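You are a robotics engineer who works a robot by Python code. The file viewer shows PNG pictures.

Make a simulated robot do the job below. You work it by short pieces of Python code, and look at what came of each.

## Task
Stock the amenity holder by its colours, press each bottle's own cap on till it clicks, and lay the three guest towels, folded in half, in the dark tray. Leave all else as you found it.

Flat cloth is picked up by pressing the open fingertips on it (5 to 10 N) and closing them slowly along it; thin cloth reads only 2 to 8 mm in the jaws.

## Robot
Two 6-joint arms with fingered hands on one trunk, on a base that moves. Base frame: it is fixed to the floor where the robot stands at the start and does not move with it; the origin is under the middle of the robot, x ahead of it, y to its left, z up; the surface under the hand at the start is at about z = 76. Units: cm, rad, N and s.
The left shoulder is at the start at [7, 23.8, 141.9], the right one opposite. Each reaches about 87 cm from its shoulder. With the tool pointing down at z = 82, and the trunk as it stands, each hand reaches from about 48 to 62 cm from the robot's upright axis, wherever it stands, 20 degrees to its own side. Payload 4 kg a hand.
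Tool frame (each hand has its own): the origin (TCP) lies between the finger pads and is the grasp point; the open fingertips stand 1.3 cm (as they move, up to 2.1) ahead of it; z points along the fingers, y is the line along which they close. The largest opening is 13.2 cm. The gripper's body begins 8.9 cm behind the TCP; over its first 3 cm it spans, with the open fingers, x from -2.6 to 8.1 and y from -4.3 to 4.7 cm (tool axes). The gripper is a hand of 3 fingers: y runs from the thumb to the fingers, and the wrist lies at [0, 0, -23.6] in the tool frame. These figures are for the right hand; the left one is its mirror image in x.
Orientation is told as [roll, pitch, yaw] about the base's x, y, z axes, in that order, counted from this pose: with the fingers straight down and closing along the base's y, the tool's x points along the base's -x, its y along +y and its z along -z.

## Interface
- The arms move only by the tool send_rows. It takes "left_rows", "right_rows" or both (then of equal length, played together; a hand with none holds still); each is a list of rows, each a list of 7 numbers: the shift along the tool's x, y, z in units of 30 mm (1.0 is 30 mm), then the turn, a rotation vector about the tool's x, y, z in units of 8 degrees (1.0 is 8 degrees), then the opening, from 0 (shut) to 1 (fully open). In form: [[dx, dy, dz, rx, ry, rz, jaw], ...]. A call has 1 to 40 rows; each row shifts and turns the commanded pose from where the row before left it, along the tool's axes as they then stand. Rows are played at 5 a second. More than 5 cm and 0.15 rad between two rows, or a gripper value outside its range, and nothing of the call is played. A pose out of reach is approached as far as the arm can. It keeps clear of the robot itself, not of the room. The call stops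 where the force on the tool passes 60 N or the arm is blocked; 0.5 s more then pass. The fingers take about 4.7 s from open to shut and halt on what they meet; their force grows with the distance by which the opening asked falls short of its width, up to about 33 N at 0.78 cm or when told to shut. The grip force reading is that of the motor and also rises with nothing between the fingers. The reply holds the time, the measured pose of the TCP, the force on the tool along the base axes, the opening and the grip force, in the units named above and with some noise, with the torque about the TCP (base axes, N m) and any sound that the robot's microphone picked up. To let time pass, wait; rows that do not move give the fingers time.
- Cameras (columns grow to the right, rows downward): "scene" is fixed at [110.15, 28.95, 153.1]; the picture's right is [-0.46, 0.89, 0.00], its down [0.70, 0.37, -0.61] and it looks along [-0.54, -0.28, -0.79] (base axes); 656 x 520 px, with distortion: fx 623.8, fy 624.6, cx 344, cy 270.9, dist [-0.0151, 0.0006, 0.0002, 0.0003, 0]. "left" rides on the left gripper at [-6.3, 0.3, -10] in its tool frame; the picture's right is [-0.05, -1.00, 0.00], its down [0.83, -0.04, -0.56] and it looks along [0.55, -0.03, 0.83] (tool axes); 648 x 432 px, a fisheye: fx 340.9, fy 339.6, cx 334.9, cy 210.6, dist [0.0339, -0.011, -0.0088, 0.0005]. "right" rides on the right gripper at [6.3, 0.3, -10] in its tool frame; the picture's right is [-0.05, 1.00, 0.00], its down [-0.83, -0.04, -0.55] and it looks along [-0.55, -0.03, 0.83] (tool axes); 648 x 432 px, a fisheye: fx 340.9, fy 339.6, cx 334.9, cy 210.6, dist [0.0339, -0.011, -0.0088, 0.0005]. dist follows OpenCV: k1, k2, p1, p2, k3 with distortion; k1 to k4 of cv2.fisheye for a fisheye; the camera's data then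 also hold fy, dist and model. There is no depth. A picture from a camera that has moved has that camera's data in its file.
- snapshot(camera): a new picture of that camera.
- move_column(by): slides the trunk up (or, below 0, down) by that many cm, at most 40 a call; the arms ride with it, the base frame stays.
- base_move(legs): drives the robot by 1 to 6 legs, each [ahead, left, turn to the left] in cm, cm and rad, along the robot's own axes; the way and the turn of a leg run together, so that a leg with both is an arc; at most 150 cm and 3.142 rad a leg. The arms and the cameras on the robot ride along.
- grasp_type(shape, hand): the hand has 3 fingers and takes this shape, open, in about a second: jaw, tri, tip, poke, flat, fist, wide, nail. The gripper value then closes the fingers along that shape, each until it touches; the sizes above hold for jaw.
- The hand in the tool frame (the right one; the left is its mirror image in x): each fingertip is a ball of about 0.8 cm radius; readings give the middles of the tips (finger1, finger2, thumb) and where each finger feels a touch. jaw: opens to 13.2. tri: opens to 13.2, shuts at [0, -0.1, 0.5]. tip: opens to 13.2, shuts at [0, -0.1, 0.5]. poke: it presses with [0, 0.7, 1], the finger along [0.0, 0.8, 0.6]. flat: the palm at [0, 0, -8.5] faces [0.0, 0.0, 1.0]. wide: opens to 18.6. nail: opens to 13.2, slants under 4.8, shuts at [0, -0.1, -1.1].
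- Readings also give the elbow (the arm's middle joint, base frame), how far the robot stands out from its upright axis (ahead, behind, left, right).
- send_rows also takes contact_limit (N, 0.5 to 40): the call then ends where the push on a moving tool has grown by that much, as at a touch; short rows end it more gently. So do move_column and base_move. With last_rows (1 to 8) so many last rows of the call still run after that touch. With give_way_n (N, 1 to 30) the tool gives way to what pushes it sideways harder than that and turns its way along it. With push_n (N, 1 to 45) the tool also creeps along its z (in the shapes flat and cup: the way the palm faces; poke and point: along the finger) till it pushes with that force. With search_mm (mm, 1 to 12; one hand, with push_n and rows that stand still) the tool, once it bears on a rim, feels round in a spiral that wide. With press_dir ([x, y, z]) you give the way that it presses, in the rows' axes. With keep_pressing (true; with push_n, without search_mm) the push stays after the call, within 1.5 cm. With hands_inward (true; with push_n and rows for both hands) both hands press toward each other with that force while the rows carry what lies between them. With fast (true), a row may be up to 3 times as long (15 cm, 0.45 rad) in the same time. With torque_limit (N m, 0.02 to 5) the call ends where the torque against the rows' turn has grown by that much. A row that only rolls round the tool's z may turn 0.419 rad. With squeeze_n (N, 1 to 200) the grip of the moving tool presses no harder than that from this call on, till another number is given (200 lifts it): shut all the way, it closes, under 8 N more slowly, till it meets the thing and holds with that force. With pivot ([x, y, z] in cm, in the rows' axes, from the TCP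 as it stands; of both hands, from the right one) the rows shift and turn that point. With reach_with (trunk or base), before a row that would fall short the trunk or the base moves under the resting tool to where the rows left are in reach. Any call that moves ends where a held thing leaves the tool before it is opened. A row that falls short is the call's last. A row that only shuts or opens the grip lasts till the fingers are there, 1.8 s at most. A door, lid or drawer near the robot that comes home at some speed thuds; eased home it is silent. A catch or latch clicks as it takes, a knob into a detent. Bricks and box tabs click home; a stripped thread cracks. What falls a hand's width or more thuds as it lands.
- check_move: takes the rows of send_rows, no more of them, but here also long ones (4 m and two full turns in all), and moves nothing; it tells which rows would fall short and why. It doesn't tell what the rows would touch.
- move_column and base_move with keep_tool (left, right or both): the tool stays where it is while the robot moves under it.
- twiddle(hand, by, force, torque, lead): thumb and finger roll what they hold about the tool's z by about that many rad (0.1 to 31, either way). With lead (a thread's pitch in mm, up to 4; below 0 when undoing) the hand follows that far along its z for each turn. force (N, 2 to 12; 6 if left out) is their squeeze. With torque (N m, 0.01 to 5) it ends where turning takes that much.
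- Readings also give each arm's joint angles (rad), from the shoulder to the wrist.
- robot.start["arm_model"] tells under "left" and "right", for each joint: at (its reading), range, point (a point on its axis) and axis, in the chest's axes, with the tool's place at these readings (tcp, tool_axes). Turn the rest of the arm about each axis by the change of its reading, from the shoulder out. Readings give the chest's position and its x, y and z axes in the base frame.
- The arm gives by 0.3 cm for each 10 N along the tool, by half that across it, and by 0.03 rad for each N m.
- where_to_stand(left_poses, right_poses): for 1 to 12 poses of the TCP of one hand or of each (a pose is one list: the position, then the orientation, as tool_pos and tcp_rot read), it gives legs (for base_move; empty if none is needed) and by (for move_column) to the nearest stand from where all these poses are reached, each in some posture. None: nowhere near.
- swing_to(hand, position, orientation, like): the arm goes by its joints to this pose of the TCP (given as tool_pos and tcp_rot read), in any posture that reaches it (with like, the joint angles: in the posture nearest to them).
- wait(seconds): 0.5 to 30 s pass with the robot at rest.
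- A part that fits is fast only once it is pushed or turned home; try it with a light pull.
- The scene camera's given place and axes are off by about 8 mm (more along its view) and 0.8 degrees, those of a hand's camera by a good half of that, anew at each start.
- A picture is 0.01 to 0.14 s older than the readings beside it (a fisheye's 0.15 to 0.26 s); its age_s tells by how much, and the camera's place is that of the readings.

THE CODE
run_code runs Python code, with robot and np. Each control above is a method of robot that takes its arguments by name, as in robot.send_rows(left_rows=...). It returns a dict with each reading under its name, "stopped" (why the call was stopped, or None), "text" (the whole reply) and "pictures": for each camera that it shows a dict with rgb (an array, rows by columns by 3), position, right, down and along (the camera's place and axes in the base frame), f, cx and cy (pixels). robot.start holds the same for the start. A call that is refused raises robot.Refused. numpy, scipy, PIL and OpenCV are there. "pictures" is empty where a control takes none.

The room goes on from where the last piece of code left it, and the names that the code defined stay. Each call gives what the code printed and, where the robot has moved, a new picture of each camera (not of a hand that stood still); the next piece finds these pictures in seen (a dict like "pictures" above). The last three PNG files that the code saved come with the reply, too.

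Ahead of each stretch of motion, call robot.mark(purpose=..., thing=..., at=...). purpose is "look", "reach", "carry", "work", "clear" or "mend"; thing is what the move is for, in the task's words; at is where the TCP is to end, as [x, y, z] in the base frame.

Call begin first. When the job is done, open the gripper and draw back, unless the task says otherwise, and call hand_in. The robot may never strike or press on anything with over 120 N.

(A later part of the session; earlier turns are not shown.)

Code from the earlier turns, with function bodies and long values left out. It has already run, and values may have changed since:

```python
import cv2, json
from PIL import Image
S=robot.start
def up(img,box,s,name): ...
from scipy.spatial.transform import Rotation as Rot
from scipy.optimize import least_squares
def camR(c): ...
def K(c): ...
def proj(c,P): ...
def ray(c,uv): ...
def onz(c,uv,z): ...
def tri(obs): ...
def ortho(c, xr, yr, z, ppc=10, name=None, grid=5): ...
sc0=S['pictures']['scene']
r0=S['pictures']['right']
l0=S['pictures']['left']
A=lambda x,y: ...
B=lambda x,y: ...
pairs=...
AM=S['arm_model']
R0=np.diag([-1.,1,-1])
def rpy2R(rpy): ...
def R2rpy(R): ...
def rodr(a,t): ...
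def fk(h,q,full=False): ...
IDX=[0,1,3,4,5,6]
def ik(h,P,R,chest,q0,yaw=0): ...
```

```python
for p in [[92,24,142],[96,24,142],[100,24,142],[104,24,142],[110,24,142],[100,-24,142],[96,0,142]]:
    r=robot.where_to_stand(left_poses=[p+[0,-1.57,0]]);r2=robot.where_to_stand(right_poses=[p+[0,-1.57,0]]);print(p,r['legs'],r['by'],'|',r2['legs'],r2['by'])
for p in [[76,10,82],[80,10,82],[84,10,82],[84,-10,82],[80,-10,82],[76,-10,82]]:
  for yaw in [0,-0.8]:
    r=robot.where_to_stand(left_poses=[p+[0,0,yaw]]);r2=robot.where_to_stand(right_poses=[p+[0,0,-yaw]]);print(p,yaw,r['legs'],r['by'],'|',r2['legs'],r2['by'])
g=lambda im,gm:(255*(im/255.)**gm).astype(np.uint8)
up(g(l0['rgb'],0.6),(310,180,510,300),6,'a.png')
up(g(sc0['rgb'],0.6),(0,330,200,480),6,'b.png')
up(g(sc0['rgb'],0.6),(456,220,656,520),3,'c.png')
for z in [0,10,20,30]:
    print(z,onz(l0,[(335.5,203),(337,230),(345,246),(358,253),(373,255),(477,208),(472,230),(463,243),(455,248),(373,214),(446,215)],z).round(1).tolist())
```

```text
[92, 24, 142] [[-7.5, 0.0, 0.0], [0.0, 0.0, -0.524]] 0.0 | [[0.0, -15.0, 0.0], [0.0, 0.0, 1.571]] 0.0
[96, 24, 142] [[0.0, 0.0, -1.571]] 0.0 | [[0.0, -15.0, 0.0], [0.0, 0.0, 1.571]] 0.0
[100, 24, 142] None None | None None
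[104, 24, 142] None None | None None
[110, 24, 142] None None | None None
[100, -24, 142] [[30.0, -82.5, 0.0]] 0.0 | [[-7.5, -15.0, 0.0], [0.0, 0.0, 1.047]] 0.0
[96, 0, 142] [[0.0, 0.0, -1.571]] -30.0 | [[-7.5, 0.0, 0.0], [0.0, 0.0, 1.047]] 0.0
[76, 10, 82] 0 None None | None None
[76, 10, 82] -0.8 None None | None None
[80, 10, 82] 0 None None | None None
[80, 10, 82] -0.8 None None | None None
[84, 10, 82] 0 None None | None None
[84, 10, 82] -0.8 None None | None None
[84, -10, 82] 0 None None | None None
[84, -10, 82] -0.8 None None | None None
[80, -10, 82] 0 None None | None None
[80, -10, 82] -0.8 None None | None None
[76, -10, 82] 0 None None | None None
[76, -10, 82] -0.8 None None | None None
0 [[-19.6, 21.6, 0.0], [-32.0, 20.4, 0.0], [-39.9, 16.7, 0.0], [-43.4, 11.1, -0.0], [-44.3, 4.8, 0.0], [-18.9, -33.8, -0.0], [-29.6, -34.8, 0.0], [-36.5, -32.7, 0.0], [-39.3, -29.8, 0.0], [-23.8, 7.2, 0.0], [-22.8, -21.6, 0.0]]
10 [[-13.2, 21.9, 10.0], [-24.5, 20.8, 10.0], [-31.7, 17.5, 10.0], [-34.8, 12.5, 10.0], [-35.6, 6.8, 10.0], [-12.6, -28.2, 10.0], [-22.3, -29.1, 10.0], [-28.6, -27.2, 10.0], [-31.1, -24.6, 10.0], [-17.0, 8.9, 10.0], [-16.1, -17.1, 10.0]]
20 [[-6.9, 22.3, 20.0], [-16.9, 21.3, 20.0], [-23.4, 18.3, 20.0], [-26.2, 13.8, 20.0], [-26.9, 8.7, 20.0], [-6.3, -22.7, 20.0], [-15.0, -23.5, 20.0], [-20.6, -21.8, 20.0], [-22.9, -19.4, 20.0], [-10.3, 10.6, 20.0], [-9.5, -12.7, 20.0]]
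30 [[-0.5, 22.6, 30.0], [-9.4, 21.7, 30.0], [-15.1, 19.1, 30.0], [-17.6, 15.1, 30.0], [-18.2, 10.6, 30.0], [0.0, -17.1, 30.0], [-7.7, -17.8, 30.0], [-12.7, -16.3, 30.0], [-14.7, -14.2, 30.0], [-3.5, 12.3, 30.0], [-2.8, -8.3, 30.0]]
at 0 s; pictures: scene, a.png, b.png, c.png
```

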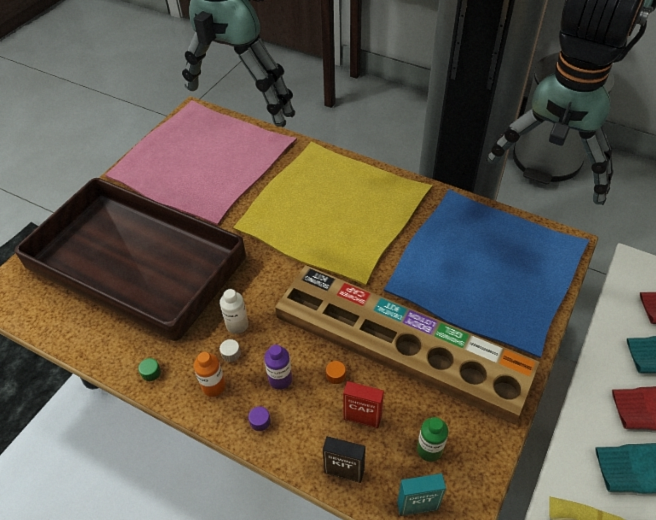

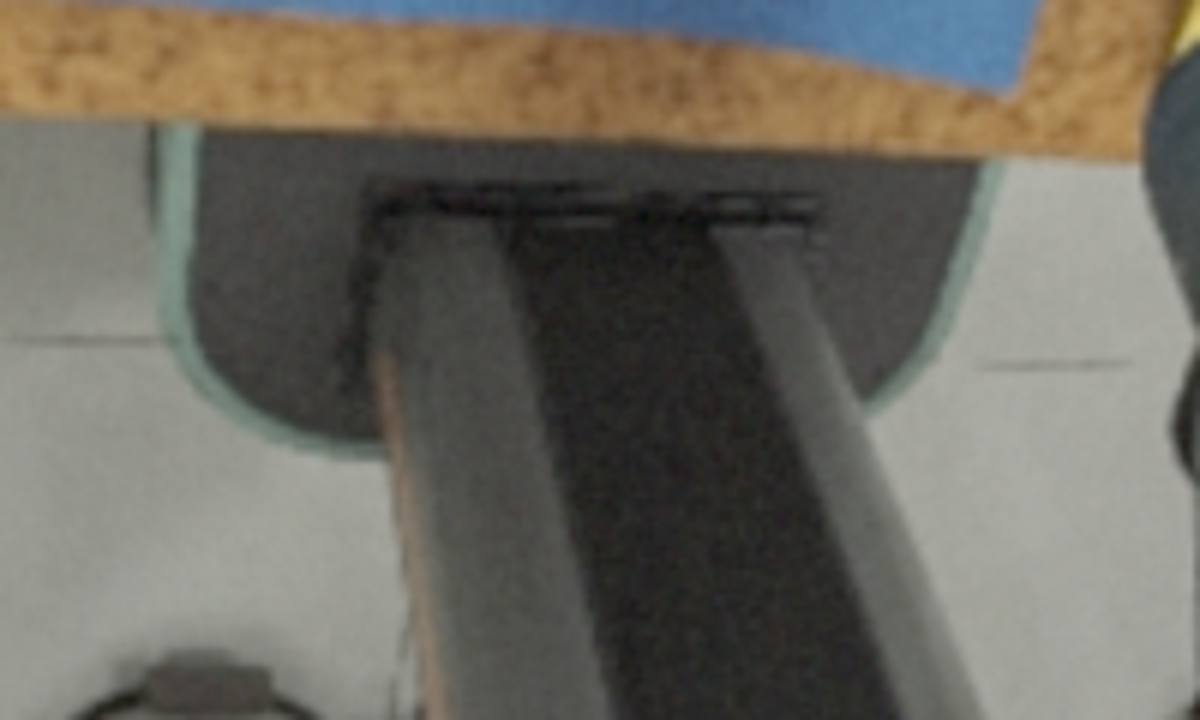

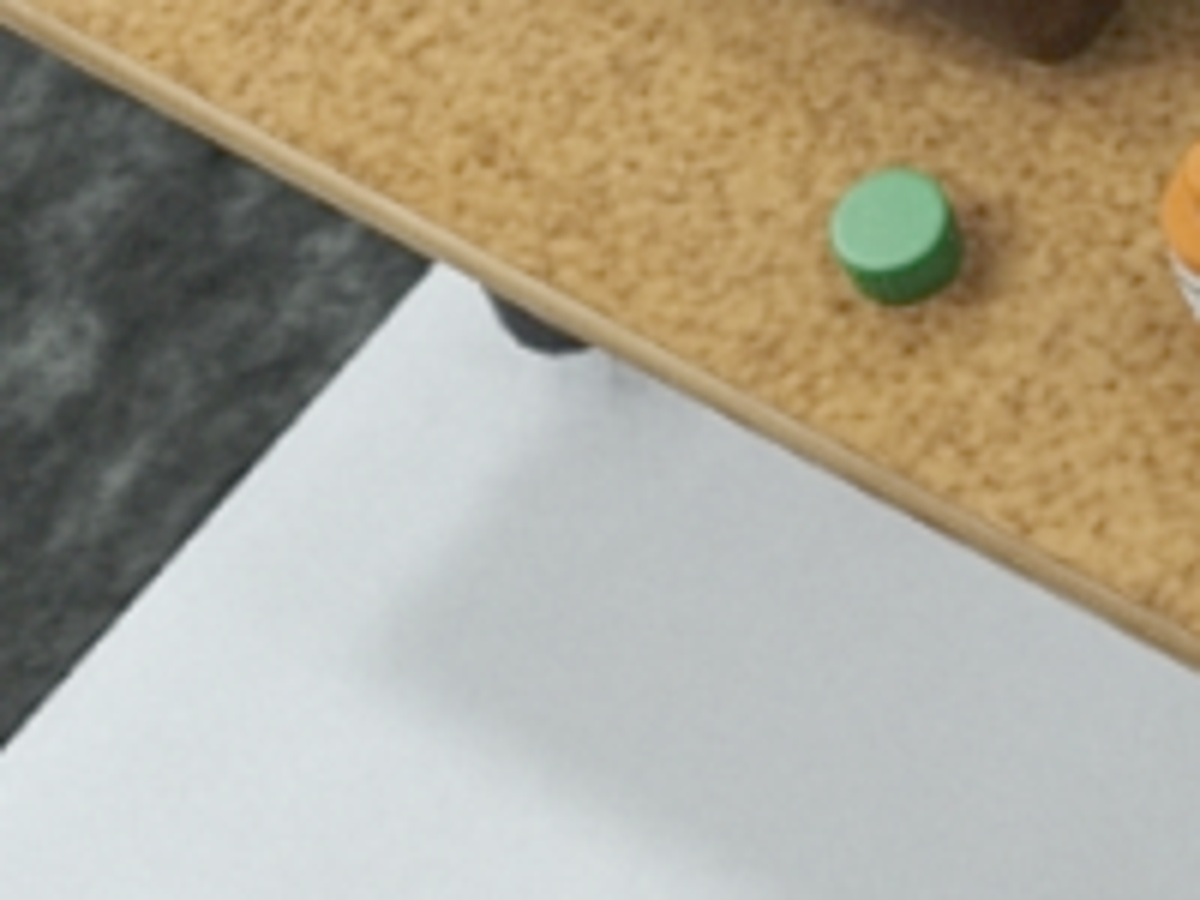

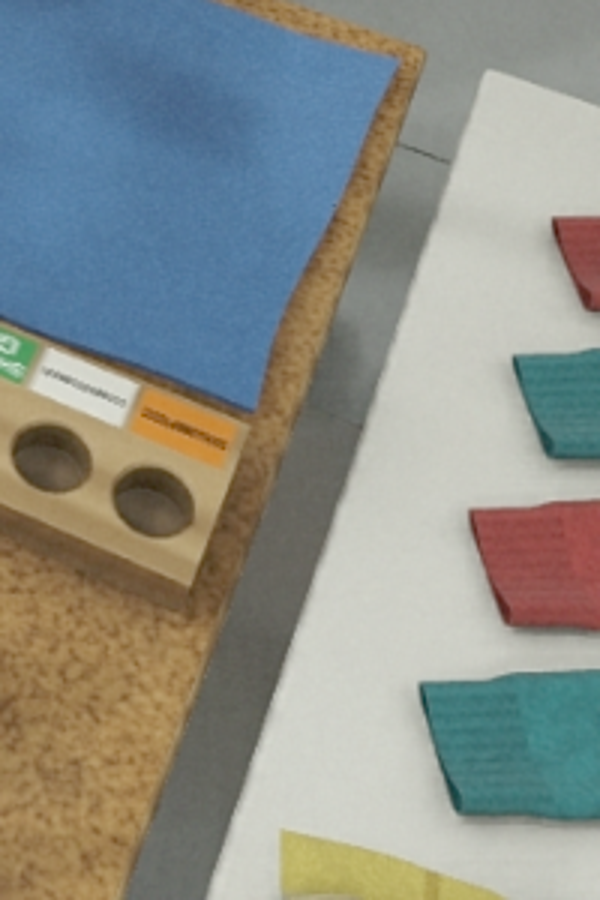

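```python
def _sub1(k,p,q):
    pp=p-k*(k@p);qq=q-k*(k@q);return np.arctan2(k@np.cross(pp,qq),pp@qq)
def _sub2(k1,k2,p,q):
    # rot(k1,t1) rot(k2,t2) p = q
    c=k1@k2;a=(c*(k2@p)-k1@q)/(c*c-1);b=(c*(k1@q)-k2@p)/(c*c-1);cr=np.cross(k1,k2)
    g2=(p@p-a*a-b*b-2*a*b*c)/(cr@cr)
    if g2<0: return []
    out=[]
    for g in (np.sqrt(g2),-np.sqrt(g2)):
        z=a*k1+b*k2+g*cr;out.append((_sub1(k1,z,q),_sub1(k2,p,z)))
    return out
GEO={}
for h in ('left','right'):
    m=AM[h];ax=np.array(m['axis']);ax[IDX]/=np.linalg.norm(ax[IDX],axis=1)[:,None];pt=np.array(m['point'])
    RT=np.array(m['tool_axes']).T;U,_,Vt=np.linalg.svd(RT);RT=U@Vt
    GEO[h]=dict(ax=ax,S=pt[1],E=pt[3],W=pt[5],RT=RT,wl=RT.T@(pt[5]-np.array(m['tcp'])),at=np.array(m['at']),rg=np.array(m['range']))
def wrap_to(q,lo,hi):
    mid=(lo+hi)/2;return (q-mid+np.pi)%(2*np.pi)-np.pi+mid
def aik(h,P,R,chest,yaw=0):
    G=GEO[h];ax=G['ax'];Rc=rodr(np.array([0,0,1.]),yaw)
    Pl=Rc.T@(np.array(P,float)-chest);Rl=Rc.T@R
    W=Pl+Rl@G['wl'];v=W-G['S'];d=np.linalg.norm(v)
    k=ax[3];p=G['W']-G['E'];q=G['S']-G['E']
    pp=p-k*(k@p);qq=q-k*(k@q);d2=d*d-(k@(p-q))**2
    c=(pp@pp+qq@qq-d2)/(2*np.linalg.norm(pp)*np.linalg.norm(qq))
    if abs(c)>1: return []
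    t0=np.arctan2(k@np.cross(pp,qq),pp@qq);out=[]
    for t3 in (t0+np.arccos(c),t0-np.arccos(c)):
        q3=wrap_to(t3+G['at'][3],*G['rg'][3])
        if not G['rg'][3,0]<=q3<=G['rg'][3,1]: continue
        R3=rodr(k,t3);w=G['E']+R3@p-G['S']
        for t1,t2 in _sub2(ax[0],ax[1],w,v):
            R12=rodr(ax[0],t1)@rodr(ax[1],t2)
            Rw=(R12@R3).T@Rl@G['RT'].T
            for t4,t5 in _sub2(ax[4],ax[5],ax[6],Rw@ax[6]):
                R45=rodr(ax[4],t4)@rodr(ax[5],t5);t6=_sub1(ax[6],ax[5],R45.T@Rw@ax[5])
                qs=wrap_to(np.array([t1,t2,0,t3,t4,t5,t6])+G['at'],G['rg'][:,0],G['rg'][:,1]);qs[2]=0
                mg=np.minimum(qs-G['rg'][:,0],G['rg'][:,1]-qs)[IDX]
                out.append((mg.min(),qs,chest+Rc@(G['S']+R12@(G['E']-G['S'])),d))
    out.sort(key=lambda o:-o[0]);return out
ch=np.array(S['chest position'])
for h in ('left','right'):
    for o in aik(h,S[h+'_tool_pos'],rpy2R(S[h+'_tcp_rot']),ch)[:3]: print(h,o)
T={'wb':(72,-8,81),'ob':(82,-5.2,81),'pb':(76.8,2.5,81),'gb':(76.5,25,81),'teal':(84.5,25.5,81),'blk':(84,16,81),'red':(76,14.5,81),
 'gc':(84.5,-14.3,77.5),'pc':(83.7,3.2,77.5),'wc':(76.8,-6.3,77.5),'oc':(72.5,8.8,77.5),
 'ho':(65,31,83),'ho2':(65,31,92),'hp':(65,16.5,83),'hp2':(65,16.5,92),'sb':(65,-0.5,82),'sb2':(65,-0.5,91)}
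def margin(h,P,R,chest,yaw):
    s=aik(h,P,R,chest,yaw)
    best=-9
    for mg,q,e,d in s:
        if q[5]>0: continue
        rg=GEO[h]['rg'];m=np.minimum(q-rg[:,0],rg[:,1]-q)[[0,1,3,4,5]].min()
        best=max(best,min(m,(63.3-d)/10))
    return best
res=[]
for bx in [0,5,10,15,20]:
  bb=[]
  for by in [-15,-7,0,7]:
    for yaw in [0,-0.25,-0.5,-0.75,-1.0]:
      for cz in [102,110,118,126]:
        c=np.array([bx,by,cz]);ms=[margin('left',p,R0,c,yaw) for p in T.values()]
        bb.append((sum(m>0.02 for m in ms),round(min(ms),2),bx,by,yaw,cz,[k for k,m in zip(T,ms) if m<=0.02]))
  bb.sort(key=lambda b:(-b[0],-b[1]))
  for b in bb[:5]: print(b)
```

```text
left (np.float64(0.05073086184627096), array([ 0.03,  0.05,  0.  ,  1.93,  0.05, -1.96,  1.59]), array([ 10.96,  25.26, 110.05]), np.float64(41.2216027123109))
left (np.float64(-0.22884054996852043), array([ 0.03,  0.05,  0.  ,  1.93, -3.09,  1.96, -1.55]), array([ 10.96,  25.26, 110.05]), np.float64(41.2216027123109))
left (np.float64(-0.5299228278744295), array([-1.21,  3.1 ,  0.  ,  1.93,  2.15, -0.02,  2.52]), array([ 37.96,  25.24, 150.65]), np.float64(41.2216027123109))
right (np.float64(0.009965572525499011), array([ 0.48, -0.21,  0.  ,  1.51, -0.21, -2.  , -1.56]), array([ 24.25, -16.92, 115.63]), np.float64(50.40571594524644))
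right (np.float64(-0.07018327438667127), array([ 0.48, -0.21,  0.  ,  1.51,  2.93,  2.  ,  1.58]), array([ 24.25, -16.92, 115.63]), np.float64(50.40571594524644))
right (np.float64(-0.7913965525602782), array([-1.14,  3.36,  0.  ,  1.51, -2.95, -0.49, -1.54]), array([ 36.67, -16.92, 152.4 ]), np.float64(50.40571594524644))
(np.int64(10), -9, 0, -15, -0.5, 118, ['ob', 'gb', 'teal', 'blk', 'gc', 'pc', 'ho2'])
(np.int64(9), -9, 0, -7, -0.75, 102, ['gb', 'teal', 'blk', 'gc', 'ho', 'ho2', 'hp', 'hp2'])
(np.int64(9), -9, 0, -7, -0.75, 110, ['teal', 'blk', 'gc', 'pc', 'ho', 'ho2', 'hp', 'hp2'])
(np.int64(9), -9, 0, 0, -0.5, 110, ['ob', 'teal', 'blk', 'gc', 'pc', 'wc', 'sb', 'sb2'])
(np.int64(9), -9, 0, 0, -0.5, 118, ['ob', 'teal', 'blk', 'gc', 'pc', 'wc', 'sb', 'sb2'])
(np.int64(11), -9, 5, -7, -0.75, 126, ['teal', 'gc', 'ho', 'ho2', 'hp', 'hp2'])
(np.int64(11), -9, 5, 0, -0.75, 118, ['gb', 'gc', 'ho', 'ho2', 'hp', 'hp2'])
(np.int64(10), -9, 5, -7, -0.75, 110, ['gb', 'red', 'oc', 'ho', 'ho2', 'hp', 'hp2'])
(np.int64(10), -9, 5, 0, -0.75, 126, ['teal', 'gc', 'pc', 'ho', 'ho2', 'hp', 'hp2'])
(np.int64(10), -9, 5, 7, -0.75, 118, ['gc', 'ho', 'ho2', 'hp', 'hp2', 'sb', 'sb2'])
(np.int64(12), -9, 10, -7, -0.5, 126, ['gc', 'ho', 'ho2', 'hp2', 'sb2'])
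(np.int64(12), -9, 10, 0, -0.5, 126, ['gc', 'pc', 'ho', 'ho2', 'sb2'])
(np.int64(12), -9, 10, 7, -0.75, 126, ['gc', 'ho', 'ho2', 'hp2', 'sb2'])
(np.int64(11), -9, 10, -15, -0.25, 126, ['ob', 'teal', 'blk', 'gc', 'pc', 'sb2'])
(np.int64(11), -9, 10, -15, -0.5, 118, ['wb', 'teal', 'ho', 'ho2', 'hp', 'hp2'])
(np.int64(14), -9, 15, -7, -0.25, 126, ['gc', 'hp2', 'sb2'])
(np.int64(13), -9, 15, -15, -0.5, 126, ['ho', 'ho2', 'hp', 'hp2'])
(np.int64(12), -9, 15, -15, -0.25, 126, ['teal', 'gc', 'ho2', 'sb', 'sb2'])
(np.int64(12), -9, 15, 0, -0.5, 126, ['gc', 'ho', 'ho2', 'sb', 'sb2'])
(np.int64(12), -9, 15, 0, -0.75, 126, ['gb', 'ho', 'ho2', 'hp', 'hp2'])
(np.int64(13), -9, 20, -7, -0.25, 126, ['gc', 'ho2', 'sb', 'sb2'])
(np.int64(12), -9, 20, -15, -0.25, 126, ['ho', 'ho2', 'hp2', 'sb', 'sb2'])
(np.int64(12), -9, 20, -15, -0.5, 126, ['gb', 'ho', 'ho2', 'hp', 'hp2'])
(np.int64(12), -9, 20, 0, -0.5, 126, ['ho', 'ho2', 'hp2', 'sb', 'sb2'])
(np.int64(11), -9, 20, -15, 0, 126, ['wb', 'teal', 'gc', 'hp', 'hp2', 'sb2'])
at 0 s; pictures: none, as the robot has not moved
```

```python
for dz in [60,54,48,42,36,28]:
    print('chest - tcp z =',dz,' rows: left offset from robot axis, cols: fwd 30..72')
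    for y in range(66,-4,-5):
        print('%4d '%y+''.join('#' if margin('left',(x,y,0),R0,np.array([0,0,dz]),0)>0.03 else '.' for x in range(20,73,1)))
ch=np.array(S['chest position'])
for P in [(22,-35,95),(22,-35,102),(22,-40,100),(20,-45,100),(25,-45,104),(22,-50,104),(18,-50,104),(20,-55,108)]:
    for pit in [0,-0.25]:
        s=aik('right',P,rpy2R([0,pit,0]),ch)
        print(P,pit,[(round(o[0],2),o[1].round(2).tolist(),o[2].round(0).tolist()) for o in s[:1]])
```

```text
chest - tcp z = 60  rows: left offset from robot axis, cols: fwd 30..72
  66 ################.....................................
  61 #######################..............................
  56 ###########################..........................
  51 ###############################......................
  46 #################################....................
  41 ####################################.................
  36 #####################################................
  31 ######################################...............
  26 #######################################..............
  21 ######################################...............
  16 ######################################...............
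  11 ..................###################................
   6 ............................#######..................
   1 .....................................................
chest - tcp z = 54  rows: left offset from robot axis, cols: fwd 30..72
  66 #######################..............................
  61 ...#########################.........................
  56 ....############################.....................
  51 ...################################..................
  46 ######################################...............
  41 ########################################.............
  36 #########################################............
  31 ##########################################...........
  26 ##########################################...........
  21 ##########################################...........
  16 ..........################################...........
  11 ........................#################............
   6 ................................#######..............
   1 .....................................................
chest - tcp z = 48  rows: left offset from robot axis, cols: fwd 30..72
  66 .........##################..........................
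  61 ...........#####################.....................
  56 ............#######################..................
  51 ...........###########################...............
  46 ..........###############################............
  41 ......#####################################..........
  36 ############################################.........
  31 #############################################........
  26 #############################################........
  21 #############################################........
  16 .................############################........
  11 ............................################.........
   6 ....................................######...........
   1 .....................................................
chest - tcp z = 42  rows: left offset from robot axis, cols: fwd 30..72
  66 ...............###############.......................
  61 ................##################...................
  56 .................#####################...............
  51 ................#########################............
  46 ...............############################..........
  41 ............#################################........
  36 ........######################################.......
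  31 ....###########................################......
  26 .................................##############......
  21 .................................##############......
  16 ...............................################......
  11 ...............................###############.......
   6 ......................................#######........
   1 .....................................................
chest - tcp z = 36  rows: left offset from robot axis, cols: fwd 30..72
  66 ..................##############.....................
  61 ...................#################.................
  56 ....................####################.............
  51 ...................########################..........
  46 ..................###########################........
  41 ................############........##########.......
  36 ............##########.................#########.....
  31 .........#####..........................########.....
  26 .........................................########....
  21 .........................................########....
  16 ........................................########.....
  11 ......................................##########.....
   6 ........................................######.......
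   1 .....................................................
chest - tcp z = 28  rows: left offset from robot axis, cols: fwd 30..72
  66 ....................##############...................
  61 .....................#################...............
  56 ......................###################............
  51 .....................################..#####.........
  46 ....................##############.......#####.......
  41 ..................############.............#####.....
  36 ...............#########.....................####....
  31 ............#####.............................####...
  26 ..............................................####...
  21 ..............................................####...
  16 ..............................................####...
  11 .............................................####....
   6 ...........................................####......
   1 .....................................................
(22, -35, 95) 0 [(np.float64(0.16), [-0.86, 1.24, 0.0, 2.36, 0.73, -1.18, -0.76], [1.0, -54.0, 133.0])]
(22, -35, 95) -0.25 []
(22, -35, 102) 0 []
(22, -35, 102) -0.25 []
(22, -40, 100) 0 []
(22, -40, 100) -0.25 []
(20, -45, 100) 0 []
(20, -45, 100) -0.25 []
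(25, -45, 104) 0 []
(25, -45, 104) -0.25 []
(22, -50, 104) 0 []
(22, -50, 104) -0.25 []
(18, -50, 104) 0 []
(18, -50, 104) -0.25 []
(20, -55, 108) 0 []
(20, -55, 108) -0.25 []
at 0 s; pictures: none, as the robot has not moved
```

```python
ST=dict(S); LOG=[]
def upd(r):
    for k,v in r.items():
        if k!='pictures': ST[k]=v
    return r
def pose(h): return np.r_[ST[h+'_tool_pos'],ST[h+'_tcp_rot']].astype(float)
JAW={'left':1.0,'right':1.0}
def dense(wps,blend):
    wps=[np.array(w,float) for w in wps];pts=[wps[0]]
    n=len(wps)
    if np.isscalar(blend): blend=[blend]*(n-2)
    def lin(a,b):
        for t in np.linspace(0,1,41)[1:]: pts.append(a+(b-a)*t)
    cur=wps[0]
    for i in range(1,n-1):
        a,b,c=wps[i-1],wps[i],wps[i+1]
        la=np.linalg.norm((b-a)[:3]);lc=np.linalg.norm((c-b)[:3])
        fa=min(0.5 if i>1 else 0.9,blend[i-1]/max(la,1e-6));fc=min(0.5 if i<n-2 else 0.9,blend[i-1]/max(lc,1e-6))
        p0=b+(a-b)*fa;p2=b+(c-b)*fc
        lin(cur,p0)
        for t in np.linspace(0,1,21)[1:]: pts.append((1-t)**2*p0+2*t*(1-t)*b+t*t*p2)
        cur=p2
    lin(cur,wps[-1]);return np.array(pts)
def plan(h,wps,v=3.5,w=0.125,blend=4,n=None,start=None,jv=0.045,ramp=2.0):
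    # waypoints [x,y,z,roll,pitch,yaw,jaw]
    p0=np.r_[pose(h),JAW[h]] if start is None else np.array(start,float)
    wps=[np.array(x,float) for x in wps]
    p0[5]=wps[0][5]+(p0[5]-wps[0][5]+np.pi)%(2*np.pi)-np.pi
    D=dense([p0]+wps,blend);d=np.diff(D,axis=0)
    c=np.maximum.reduce([np.linalg.norm(d[:,:3],axis=1)/v,np.linalg.norm(d[:,3:6],axis=1)/w,np.abs(d[:,6])/jv])+1e-9
    s=np.r_[0,np.cumsum(c)];L=s[-1]
    N=max(int(np.ceil(L+ramp)),1) if n is None else n
    t=(np.arange(N)+.5);vel=np.minimum(1,np.minimum(t,N-t)/max(ramp,1e-3));ss=np.r_[0,np.cumsum(vel)];ss*=L/ss[-1]
    return np.stack([np.interp(ss,s,D[:,k]) for k in range(7)],1)
def torows(Q):
    rows=[]
    for a,b in zip(Q[:-1],Q[1:]):
        Ra=rpy2R(a[3:6]);Rb=rpy2R(b[3:6])
        rows.append([float(x) for x in np.r_[Ra.T@(b[:3]-a[:3])/3,Rot.from_matrix(Ra.T@Rb).as_rotvec()/np.radians(8),np.clip(b[6],0,1)]])
    return rows
def brief(r,hs=('left',)):
    for h in hs:
        print(h,'pos',r[h+'_tool_pos'],'rot',r[h+'_tcp_rot'],'F',r[h+'_force'],'T',r[h+'_ft_torque'],'w',r[h+'_grip_width'],'gf',r[h+'_gripper_force'])
    ex=[l for l in r['text'].split('\n') if not l.startswith(('left_','right_','trunk travel','robot x','stands out','chest ','clock'))]
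    print('  t',r['clock'],'stopped:',r['stopped'],'| base',r['robot x, y, heading'],'chest',r['chest position'],'|',' / '.join(ex))
def chk(h,Q):
    rows=torows(Q);r=robot.check_move(**{h+'_rows':rows});return r['text']
def go(h,wps,hold=0,plan_kw={},**kw):
    Q=plan(h,wps,**plan_kw);rows=torows(Q)+[[0,0,0,0,0,0,float(Q[-1,6])]]*hold
    for i in range(0,len(rows),40):
        r=upd(robot.send_rows(**{h+'_rows':rows[i:i+40]},**kw))
        if r['stopped']: break
    JAW[h]=float(Q[-1,6]);brief(r,(h,));return r
PICS={}
def snap(cam,name):
    r=robot.snapshot(camera=cam)
    c=dict(r['pictures'][cam]);c['cam']=cam
    if cam!='scene':
        src=r if cam+'_tool_pos' in r else ST
        c['tp']=np.array(src[cam+'_tool_pos'],float);c['tr']=np.array(src[cam+'_tcp_rot'],float)
    PICS[name]=c;return c
for nm,c,cam in (('s0',sc0,'scene'),('r0',r0,'right'),('l0',l0,'left')):
    c=dict(c);c['cam']=cam
    if cam!='scene': c['tp']=np.array(S[cam+'_tool_pos']);c['tr']=np.array(S[cam+'_tcp_rot'])
    PICS[nm]=c
for P in [(22,-28,93),(24,-30,93),(24,-33,93),(22,-33,92),(25,-36,93)]:
    Q=plan('right',[[42,-22,94,0,0,0,1],list(P)+[0,0,0,1]],blend=8)
    print(P,len(Q),[(round(o[0],2),o[1].round(2).tolist(),o[2].round(0).tolist()) for o in aik('right',P,R0,ch)[:1]]);print(chk('right',Q))
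```

```text
(22, -28, 93) 14 [(np.float64(0.15), [-0.66, 0.37, 0.0, 2.36, 0.29, -1.67, -1.31], [-9.0, -35.0, 116.0])]
right hand would fall short: row 2, 3, 4, 5, 6, 7, 8, 9, 10, 11, 12, 13 (row 2: the arm would meet the robot's body; short by 2.5 cm and 0.0 rad; another posture of the arm reaches the last pose; with reach_with the robot looks for a place from which the rows are in reach)
right fingertips at the last pose, as now bent (base frame): [[20.7, -20.6, 92.6], [23.1, -20.6, 92.6], [21.9, -35.5, 92.7]]
(24, -30, 93) 14 [(np.float64(0.2), [-0.6, 0.5, 0.0, 2.31, 0.41, -1.65, -1.24], [-6.0, -39.0, 117.0])]
right hand would fall short: row 2, 3, 4, 5, 6, 7, 8, 9, 10, 11, 12, 13 (row 2: the arm would meet the robot's body; short by 2.4 cm and 0.0 rad; another posture of the arm reaches the last pose; with reach_with the robot looks for a place from which the rows are in reach)
right fingertips at the last pose, as now bent (base frame): [[22.7, -22.6, 92.6], [25.1, -22.6, 92.6], [23.9, -37.5, 92.7]]
(24, -33, 93) 14 [(np.float64(0.23), [-0.65, 0.74, 0.0, 2.29, 0.57, -1.5, -1.11], [-5.0, -45.0, 121.0])]
right hand would fall short: row 2, 3, 4, 5, 6, 7, 8, 9, 10, 11, 12, 13 (row 2: the arm would meet the robot's body; short by 2.5 cm and 0.0 rad; another posture of the arm reaches the last pose; with reach_with the robot looks for a place from which the rows are in reach)
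right fingertips at the last pose, as now bent (base frame): [[22.7, -25.6, 92.6], [25.1, -25.6, 92.6], [23.9, -40.5, 92.7]]
(22, -33, 92) 15 [(np.float64(0.22), [-0.73, 0.76, 0.0, 2.29, 0.55, -1.43, -1.1], [-6.0, -46.0, 122.0])]
right hand would fall short: row 2, 3, 4, 5, 6, 7, 8, 9, 10, 11, 12, 13, 14 (row 2: the arm would meet the robot's body; short by 2.4 cm and 0.0 rad; another posture of the arm reaches the last pose; with reach_with the robot looks for a place from which the rows are in reach)
right fingertips at the last pose, as now bent (base frame): [[20.7, -25.6, 91.6], [23.1, -25.6, 91.6], [21.9, -40.5, 91.7]]
(25, -36, 93) 14 [(np.float64(0.28), [-0.67, 0.94, 0.0, 2.23, 0.71, -1.37, -1.04], [-2.0, -50.0, 125.0])]
right hand would fall short: row 2, 3, 4, 5, 6, 7, 8, 9, 10, 11, 12 (row 2: the arm would meet the robot's body; short by 2.6 cm and 0.0 rad; another posture of the arm reaches the last pose; with reach_with the robot looks for a place from which the rows are in reach)
right fingertips at the last pose, as now bent (base frame): [[23.7, -28.6, 92.6], [26.1, -28.6, 92.6], [24.9, -43.5, 92.6]]
at 0 s; pictures: scene
```

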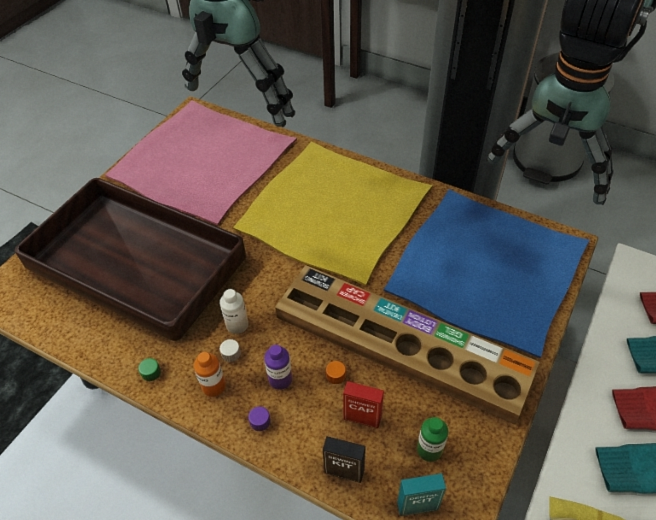

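```python
for via in [(52,-26,98),(50,-30,97),(53,-30,98)]:
  for P in [(24,-33,93),(22,-33,92)]:
    Q=plan('right',[list(via)+[0,0,0,1],list(P)+[0,0,0,1]],blend=10)
    print(via,P,len(Q));print(chk('right',Q))
```

```text
(52, -26, 98) (24, -33, 93) 15
every row is in reach
right fingertips at the last pose, as now bent (base frame): [[22.7, -25.6, 92.6], [25.1, -25.6, 92.6], [23.9, -40.5, 92.7]]
(52, -26, 98) (22, -33, 92) 15
every row is in reach
right fingertips at the last pose, as now bent (base frame): [[20.7, -25.6, 91.6], [23.1, -25.6, 91.6], [21.9, -40.5, 91.7]]
(50, -30, 97) (24, -33, 93) 15
every row is in reach
right fingertips at the last pose, as now bent (base frame): [[22.7, -25.6, 92.6], [25.1, -25.6, 92.6], [23.9, -40.5, 92.7]]
(50, -30, 97) (22, -33, 92) 16
every row is in reach
right fingertips at the last pose, as now bent (base frame): [[20.7, -25.6, 91.6], [23.1, -25.6, 91.6], [21.9, -40.5, 91.6]]
(53, -30, 98) (24, -33, 93) 15
every row is in reach
right fingertips at the last pose, as now bent (base frame): [[22.7, -25.6, 92.5], [25.1, -25.6, 92.5], [23.9, -40.5, 92.6]]
(53, -30, 98) (22, -33, 92) 16
every row is in reach
right fingertips at the last pose, as now bent (base frame): [[20.7, -25.6, 91.6], [23.1, -25.6, 91.6], [21.9, -40.5, 91.6]]
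at 0 s; pictures: scene
```

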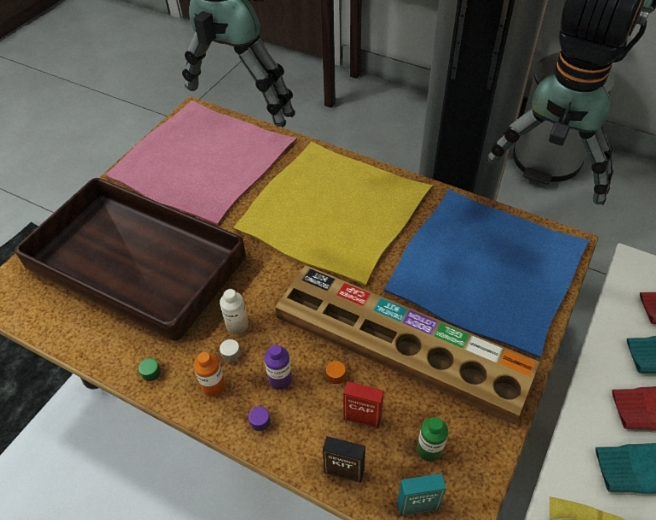

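```python
robot.mark(purpose="look",thing="room for the base under the table (right hand parks)",at=[22,-33,93])
r=go('right',[[52,-26,98,0,0,0,1],[22,-33,93,0,0,0,1]],plan_kw=dict(blend=10))
c=snap('right','r1');print(c['position'],c['age_s'],ST['right_joint angles'],ST['stands out'])
up(g(c['rgb'],0.6),(0,0,648,432),2,'a.png')
```

```text
right pos [21.98, -33.06, 92.98] rot [0.002, 0.002, -0.002] F [0.1, -0.2, -0.3] T [0.03, 0.02, 0.0] w 13.2 gf 0.1
  t 3.7 stopped: None | base [-0.17, -0.26, 0.004] chest [0.14, -0.09, 141.89] | right joints allow a turn about the tool's z of: [4.014, -1.92]
[ 15.66 -32.82 103.02] 0.181 [-0.74, 0.822, 0.0, 2.325, 0.581, -1.424, -1.037] [50.0, 24.0, 33.0, 55.0]
at 4 s; pictures: scene, right, a.png
```

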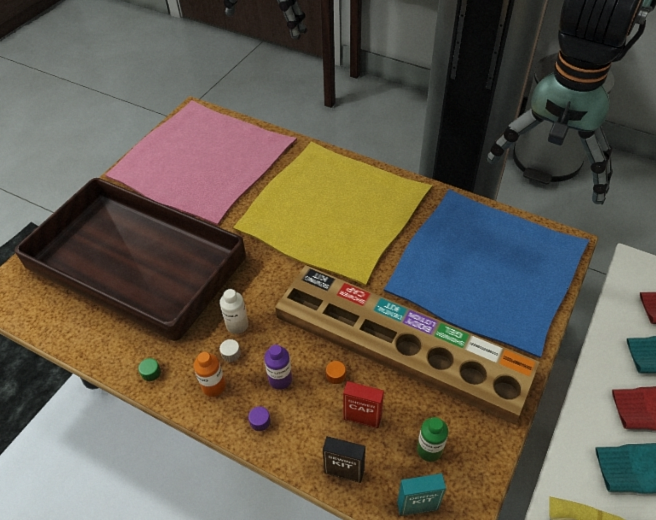

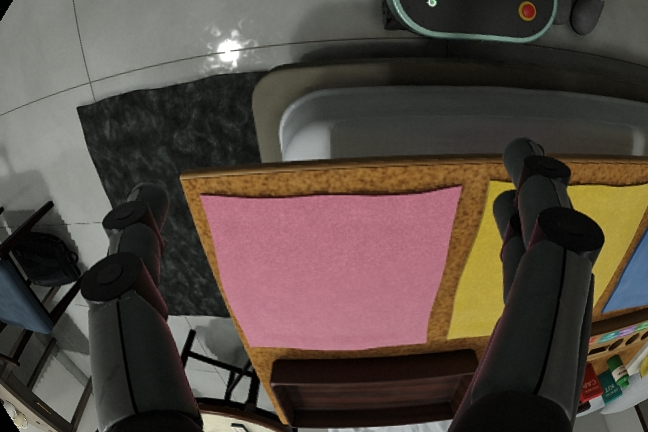

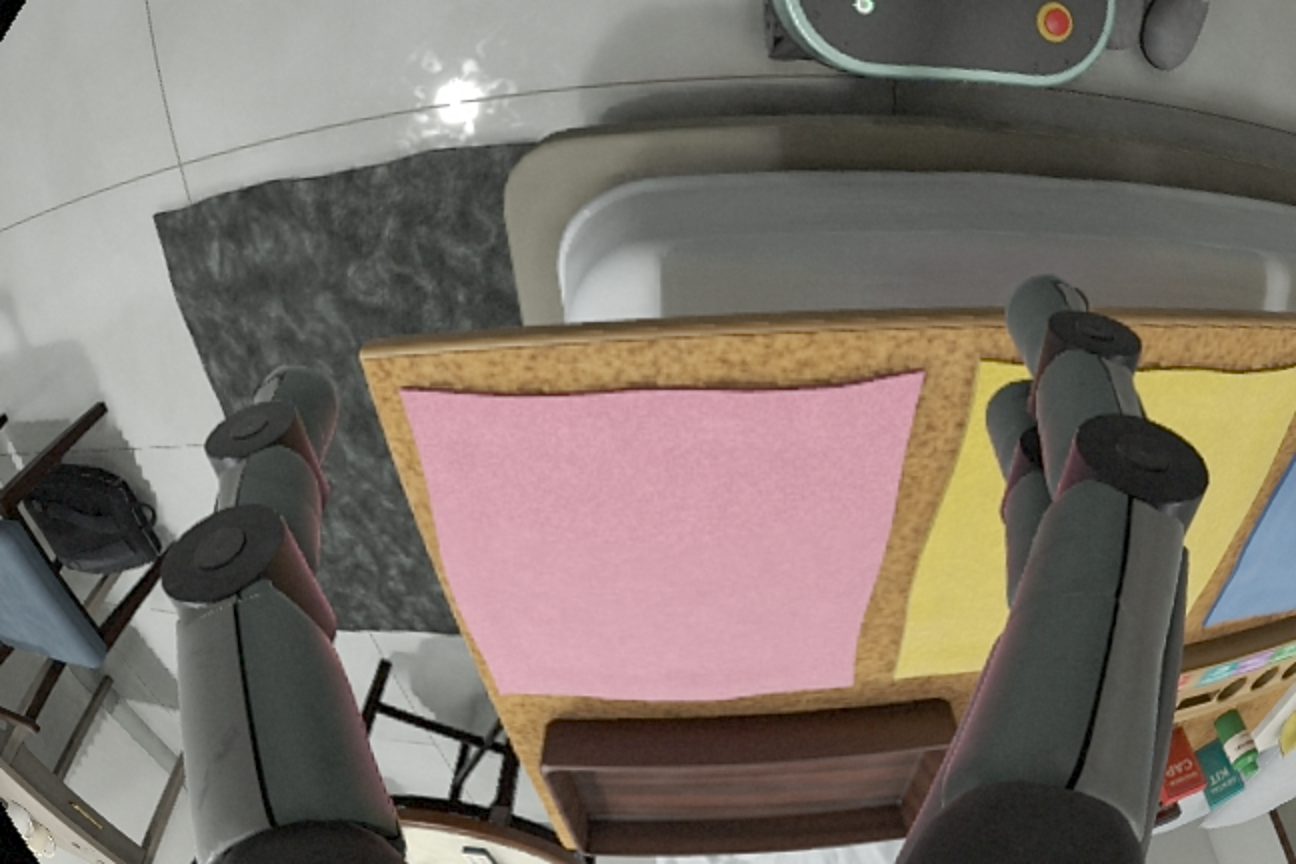

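```python
c=PICS['r1']
up(g(c['rgb'],0.45),(340,0,648,160),4,'a.png')
up(g(c['rgb'],0.45),(170,20,420,200),5,'b.png')
for z in [0,8,15,22,30,45]:
    print(z,'base',onz(c,[(388,0),(400,22),(430,38),(470,41),(520,42),(545,32),(557,5),(385,28)],z).round(1)[:,:2].tolist())
    print(z,'cart',onz(c,[(253,100),(262,75),(290,64),(400,57),(500,59),(600,68),(260,160)],z).round(1)[:,:2].tolist())
    print(z,'bin',onz(c,[(280,135),(320,89),(400,85),(550,89)],z).round(1)[:,:2].tolist())
    print(z,'shoe',onz(c,[(583,34),(572,15),(603,0),(562,23)],z).round(1)[:,:2].tolist())
print(onz(c,[(181,177),(300,166),(500,158),(640,159),(201,194),(461,186),(250,346),(426,342)],76))
ortho(dict(c,rgb=g(c['rgb'],0.45)),(10,60),(-60,50),22,11,'c.png');
```

```text
0 base [[13.1, -17.4], [19.7, -14.0], [24.3, -5.0], [24.7, 7.8], [23.5, 25.2], [19.1, 34.5], [9.2, 38.5], [21.5, -18.4]]
0 cart [[41.1, -59.4], [33.5, -55.5], [30.9, -46.7], [30.3, -14.0], [29.7, 18.5], [28.2, 61.1], [62.0, -60.2]]
0 bin [[53.6, -52.3], [39.4, -38.3], [39.0, -13.9], [38.3, 39.3]]
0 shoe [[17.3, 50.8], [11.5, 45.1], [3.1, 59.1], [15.0, 41.1]]
8 base [[13.3, -18.6], [19.4, -15.4], [23.7, -7.1], [24.0, 4.6], [22.9, 20.7], [18.8, 29.2], [9.7, 33.0], [21.0, -19.5]]
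8 cart [[39.1, -57.3], [32.1, -53.7], [29.7, -45.6], [29.1, -15.5], [28.6, 14.5], [27.2, 53.8], [58.4, -58.1]]
8 bin [[50.6, -50.8], [37.5, -37.9], [37.2, -15.4], [36.6, 33.7]]
8 shoe [[17.1, 44.3], [11.8, 39.1], [4.1, 52.0], [15.0, 35.4]]
15 base [[13.5, -19.6], [19.1, -16.7], [23.1, -9.0], [23.4, 1.9], [22.4, 16.7], [18.6, 24.7], [10.2, 28.1], [20.6, -20.5]]
15 cart [[37.4, -55.5], [30.9, -52.2], [28.7, -44.6], [28.2, -16.8], [27.7, 11.0], [26.4, 47.4], [55.2, -56.2]]
15 bin [[48.1, -49.4], [35.9, -37.5], [35.6, -16.7], [35.0, 28.8]]
15 shoe [[17.0, 38.6], [12.1, 33.8], [5.0, 45.7], [15.1, 30.3]]
22 base [[13.7, -20.7], [18.8, -18.0], [22.5, -10.9], [22.7, -0.9], [21.8, 12.8], [18.3, 20.1], [10.6, 23.3], [20.2, -21.5]]
22 cart [[35.7, -53.7], [29.7, -50.6], [27.7, -43.7], [27.2, -18.0], [26.7, 7.5], [25.5, 41.0], [52.1, -54.4]]
22 bin [[45.5, -48.1], [34.3, -37.1], [34.0, -18.0], [33.5, 23.9]]
22 shoe [[16.9, 32.9], [12.4, 28.5], [5.8, 39.5], [15.1, 25.3]]
30 base [[13.9, -21.9], [18.5, -19.5], [21.8, -13.1], [22.0, -4.0], [21.2, 8.3], [18.1, 14.9], [11.1, 17.7], [19.8, -22.6]]
30 cart [[33.7, -51.6], [28.3, -48.9], [26.5, -42.6], [26.0, -19.5], [25.6, 3.5], [24.6, 33.7], [48.5, -52.3]]
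30 bin [[42.5, -46.6], [32.5, -36.7], [32.2, -19.4], [31.7, 18.3]]
30 shoe [[16.8, 26.4], [12.7, 22.4], [6.8, 32.4], [15.2, 19.6]]
45 base [[14.2, -24.1], [17.9, -22.2], [20.6, -17.1], [20.7, -10.0], [20.1, -0.1], [17.6, 5.1], [12.0, 7.4], [18.9, -24.7]]
45 cart [[30.0, -47.8], [25.7, -45.6], [24.3, -40.6], [23.9, -22.2], [23.6, -3.9], [22.7, 20.1], [41.8, -48.3]]
45 bin [[37.0, -43.8], [29.0, -35.9], [28.8, -22.2], [28.4, 7.8]]
45 shoe [[16.6, 14.3], [13.3, 11.1], [8.6, 19.0], [15.3, 8.8]]
[[ 28.9  -48.08  76.  ]
 [ 28.65 -36.52  76.  ]
 [ 28.52 -18.04  76.  ]
 [ 28.37   1.69  76.  ]
 [ 30.9  -46.49  76.  ]
 [ 31.41 -21.62  76.  ]
 [ 56.01 -47.    76.  ]
 [ 56.52 -22.09  76.  ]]
at 4 s; pictures: a.png, b.png, c.png
```

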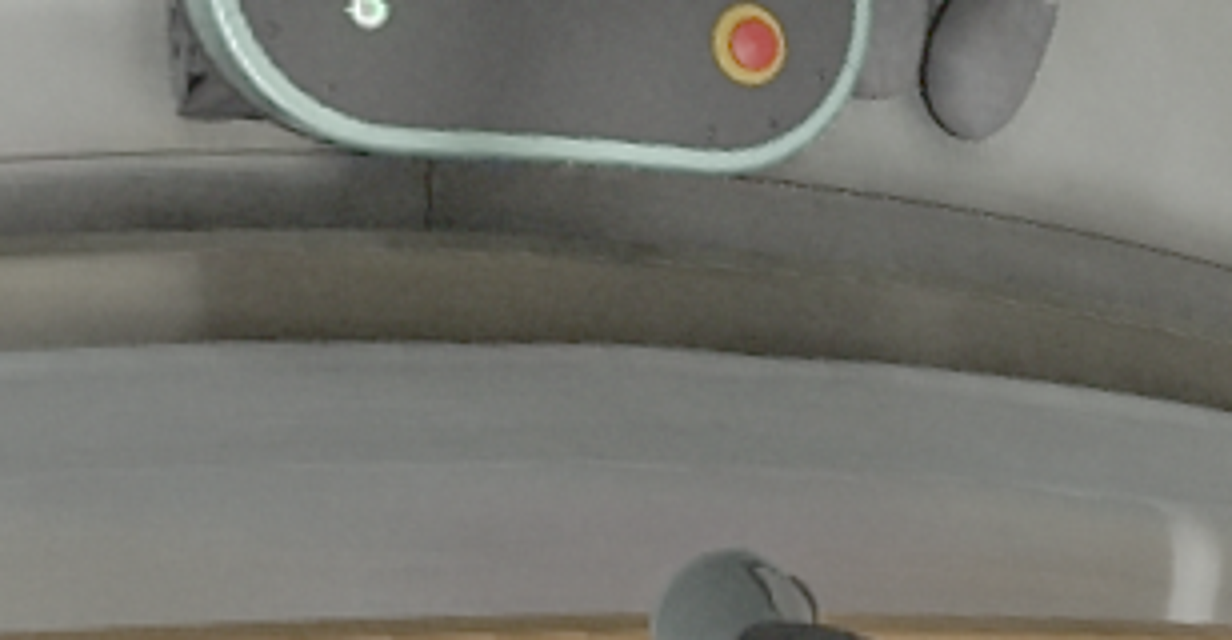

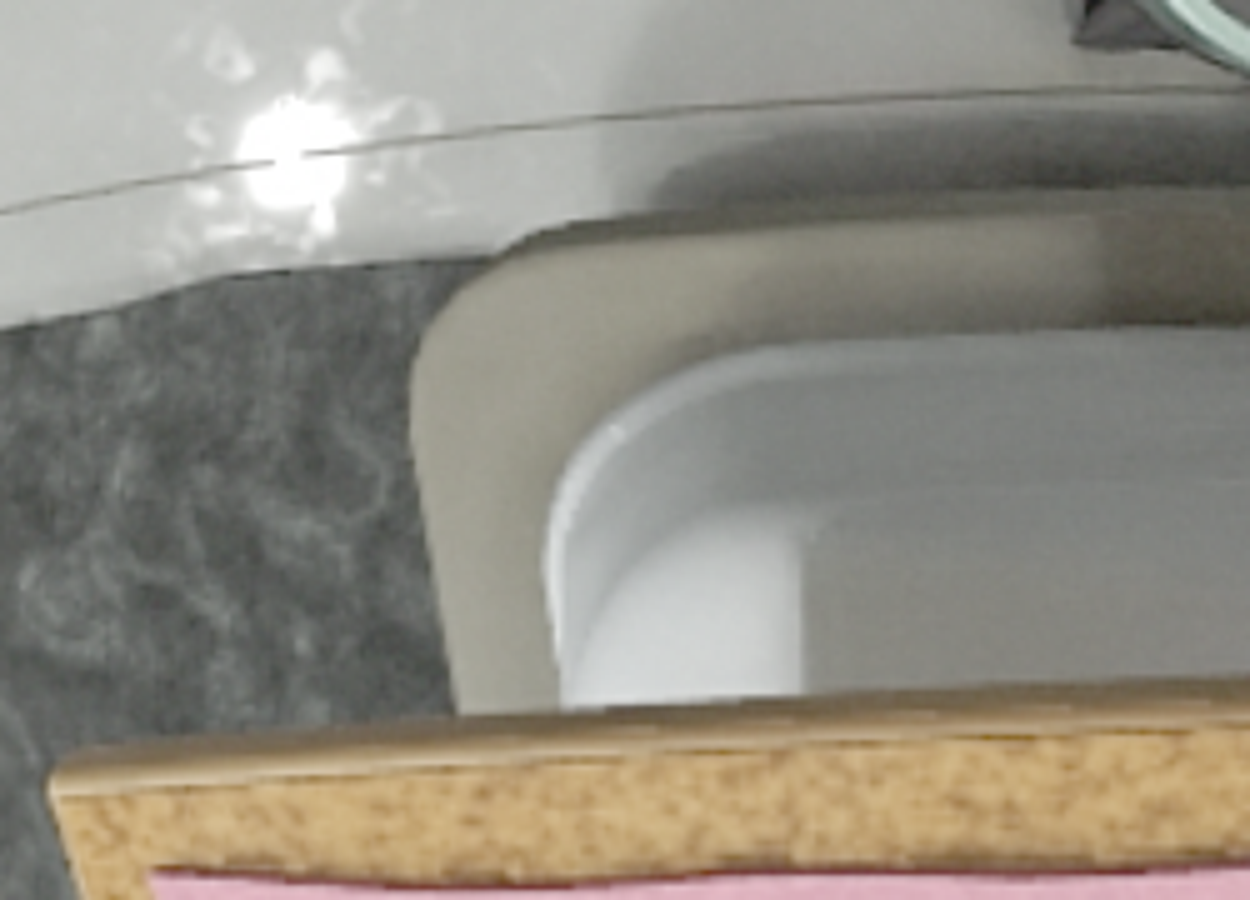

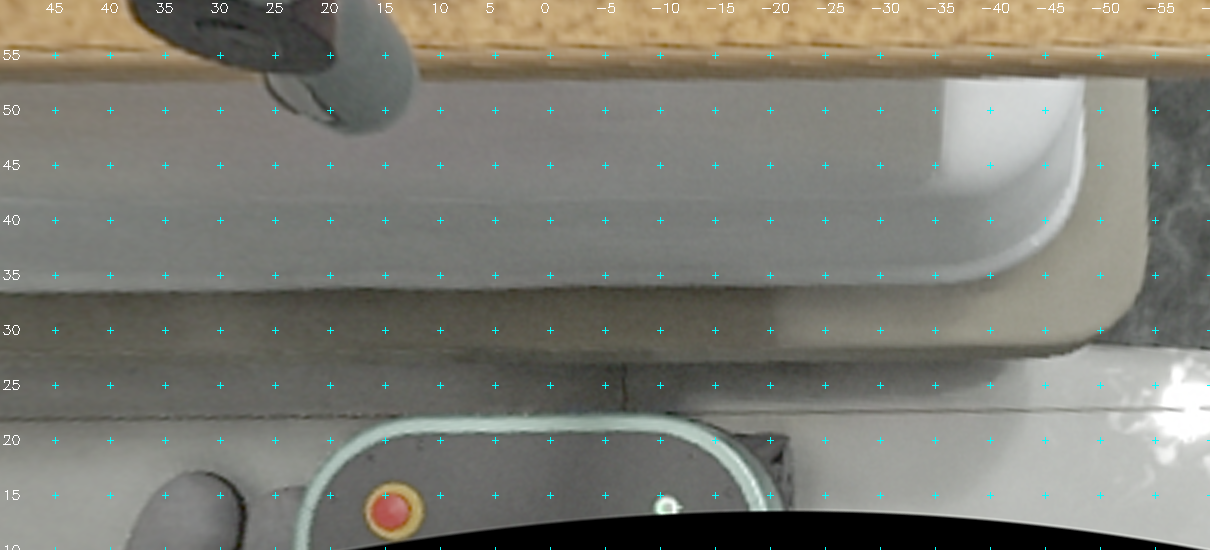

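```python
def best(h,P,R,chest,yaw):
    bb=(-9,None,None)
    for mg,q,e,d in aik(h,P,R,chest,yaw):
        if q[5]>0 or q[1]>1.5: continue
        rg=GEO[h]['rg'];m=np.minimum(q-rg[:,0],rg[:,1]-q)[[0,1,3,4,5]].min()
        m=min(m,(63.6-d)/10)
        if m>bb[0]: bb=(m,q,e)
    return bb
print(np.linalg.norm(GEO['right']['E']-GEO['right']['S']),np.linalg.norm(GEO['right']['E']-GEO['right']['W']),GEO['right']['wl'])
for X in [65,72.5,77,82.5,85]:
    print('world x',X,' rows chest-tcp; cols: world y - base y from -10..65')
    for dz in range(66,17,-4):
        print('%4d '%dz+''.join('#' if best('right',(X,y,0),rpy2R([0,0,1.57]),np.array([2.5,0,dz]),np.pi/2)[0]>0.02 else ('|' if y%10==0 else '.') for y in range(-10,66,1)))
```

```text
32.19353661839594 31.68346571952002 [  0.     0.   -23.63]
world x 65  rows chest-tcp; cols: world y - base y from -10..65
  66 ############################################......|.........|.........|.....
  62 |.........|#######################################|.........|.........|.....
  58 |.........|.........|..###############################......|.........|.....
  54 |.........|.........|.........|..########################...|.........|.....
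  50 |.........|.........|.........|........#####################|.........|.....
  46 |.........|.........|.........|.........|..###################........|.....
  42 |.........|.........|.........|.........|.....##################......|.....
  38 |.........|.........|.........|.........|.......#################.....|.....
  34 |.........|.........|.........|.........|.........################....|.....
  30 |.........|.........|.........|.........|.........|################...|.....
  26 |.........|.........|.........|.........|.........|################...|.....
  22 |.........|.........|.........|.........|.........|###......|...###...|.....
  18 |.........|.........|.........|.........|.........|#........|....##...|.....
world x 72.5  rows chest-tcp; cols: world y - base y from -10..65
  66 |.......###################...|.........|.........|.........|.........|.....
  62 #####################################...|.........|.........|.........|.....
  58 |.........|..###############################......|.........|.........|.....
  54 |.........|.........|.....######################..|.........|.........|.....
  50 |.........|.........|.........|...##################........|.........|.....
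  46 |.........|.........|.........|........###############......|.........|.....
  42 |.........|.........|.........|.........|..##############...|.........|.....
  38 |.........|.........|.........|.........|....#############..|.........|.....
  34 |.........|.........|.........|.........|......############.|.........|.....
  30 |.........|.........|.........|.........|.......############|.........|.....
  26 |.........|.........|.........|.........|........############.........|.....
  22 |.........|.........|.........|.........|........############.........|.....
  18 |.........|.........|.........|.........|.......##|.......##|.........|.....
world x 77  rows chest-tcp; cols: world y - base y from -10..65
  66 |.........|.........|.........|.........|.........|.........|.........|.....
  62 |.........|.........|.........|.........|.........|.........|.........|.....
  58 |################################.......|.........|.........|.........|.....
  54 |.........|......#######################|.........|.........|.........|.....
  50 |.........|.........|........################.....|.........|.........|.....
  46 |.........|.........|.........|....#############..|.........|.........|.....
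  42 |.........|.........|.........|........############.........|.........|.....
  38 |.........|.........|.........|.........|.##########........|.........|.....
  34 |.........|.........|.........|.........|...##########......|.........|.....
  30 |.........|.........|.........|.........|....##########.....|.........|.....
  26 |.........|.........|.........|.........|.....#########.....|.........|.....
  22 |.........|.........|.........|.........|.....#########.....|.........|.....
  18 |.........|.........|.........|.........|....###..|.###.....|.........|.....
world x 82.5  rows chest-tcp; cols: world y - base y from -10..65
  66 |.........|.........|.........|.........|.........|.........|.........|.....
  62 |.........|.........|.........|.........|.........|.........|.........|.....
  58 |.........|.........|.........|.........|.........|.........|.........|.....
  54 |.........|.........|.........|.........|.........|.........|.........|.....
  50 |...##########################|.........|.........|.........|.........|.....
  46 |.........|.........|....###########....|.........|.........|.........|.....
  42 |.........|.........|.........|.########|.........|.........|.........|.....
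  38 |.........|.........|.........|.....#######.......|.........|.........|.....
  34 |.........|.........|.........|.......#######.....|.........|.........|.....
  30 |.........|.........|.........|.........######....|.........|.........|.....
  26 |.........|.........|.........|.........|#####....|.........|.........|.....
  22 |.........|.........|.........|.........|######...|.........|.........|.....
  18 |.........|.........|.........|.........######....|.........|.........|.....
world x 85  rows chest-tcp; cols: world y - base y from -10..65
  66 |.........|.........|.........|.........|.........|.........|.........|.....
  62 |.........|.........|.........|.........|.........|.........|.........|.....
  58 |.........|.........|.........|.........|.........|.........|.........|.....
  54 |.........|.........|.........|.........|.........|.........|.........|.....
  50 |.........|.........|.........|.........|.........|.........|.........|.....
  46 |........#################....|.........|.........|.........|.........|.....
  42 |.........|.........|.....#######.......|.........|.........|.........|.....
  38 |.........|.........|.........|.####....|.........|.........|.........|.....
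  34 |.........|.........|.........|....####.|.........|.........|.........|.....
  30 |.........|.........|.........|......###|.........|.........|.........|.....
  26 |.........|.........|.........|......####.........|.........|.........|.....
  22 |.........|.........|.........|......####.........|.........|.........|.....
  18 |.........|.........|.........|......####.........|.........|.........|.....
at 4 s; pictures: none, as the robot has not moved
```

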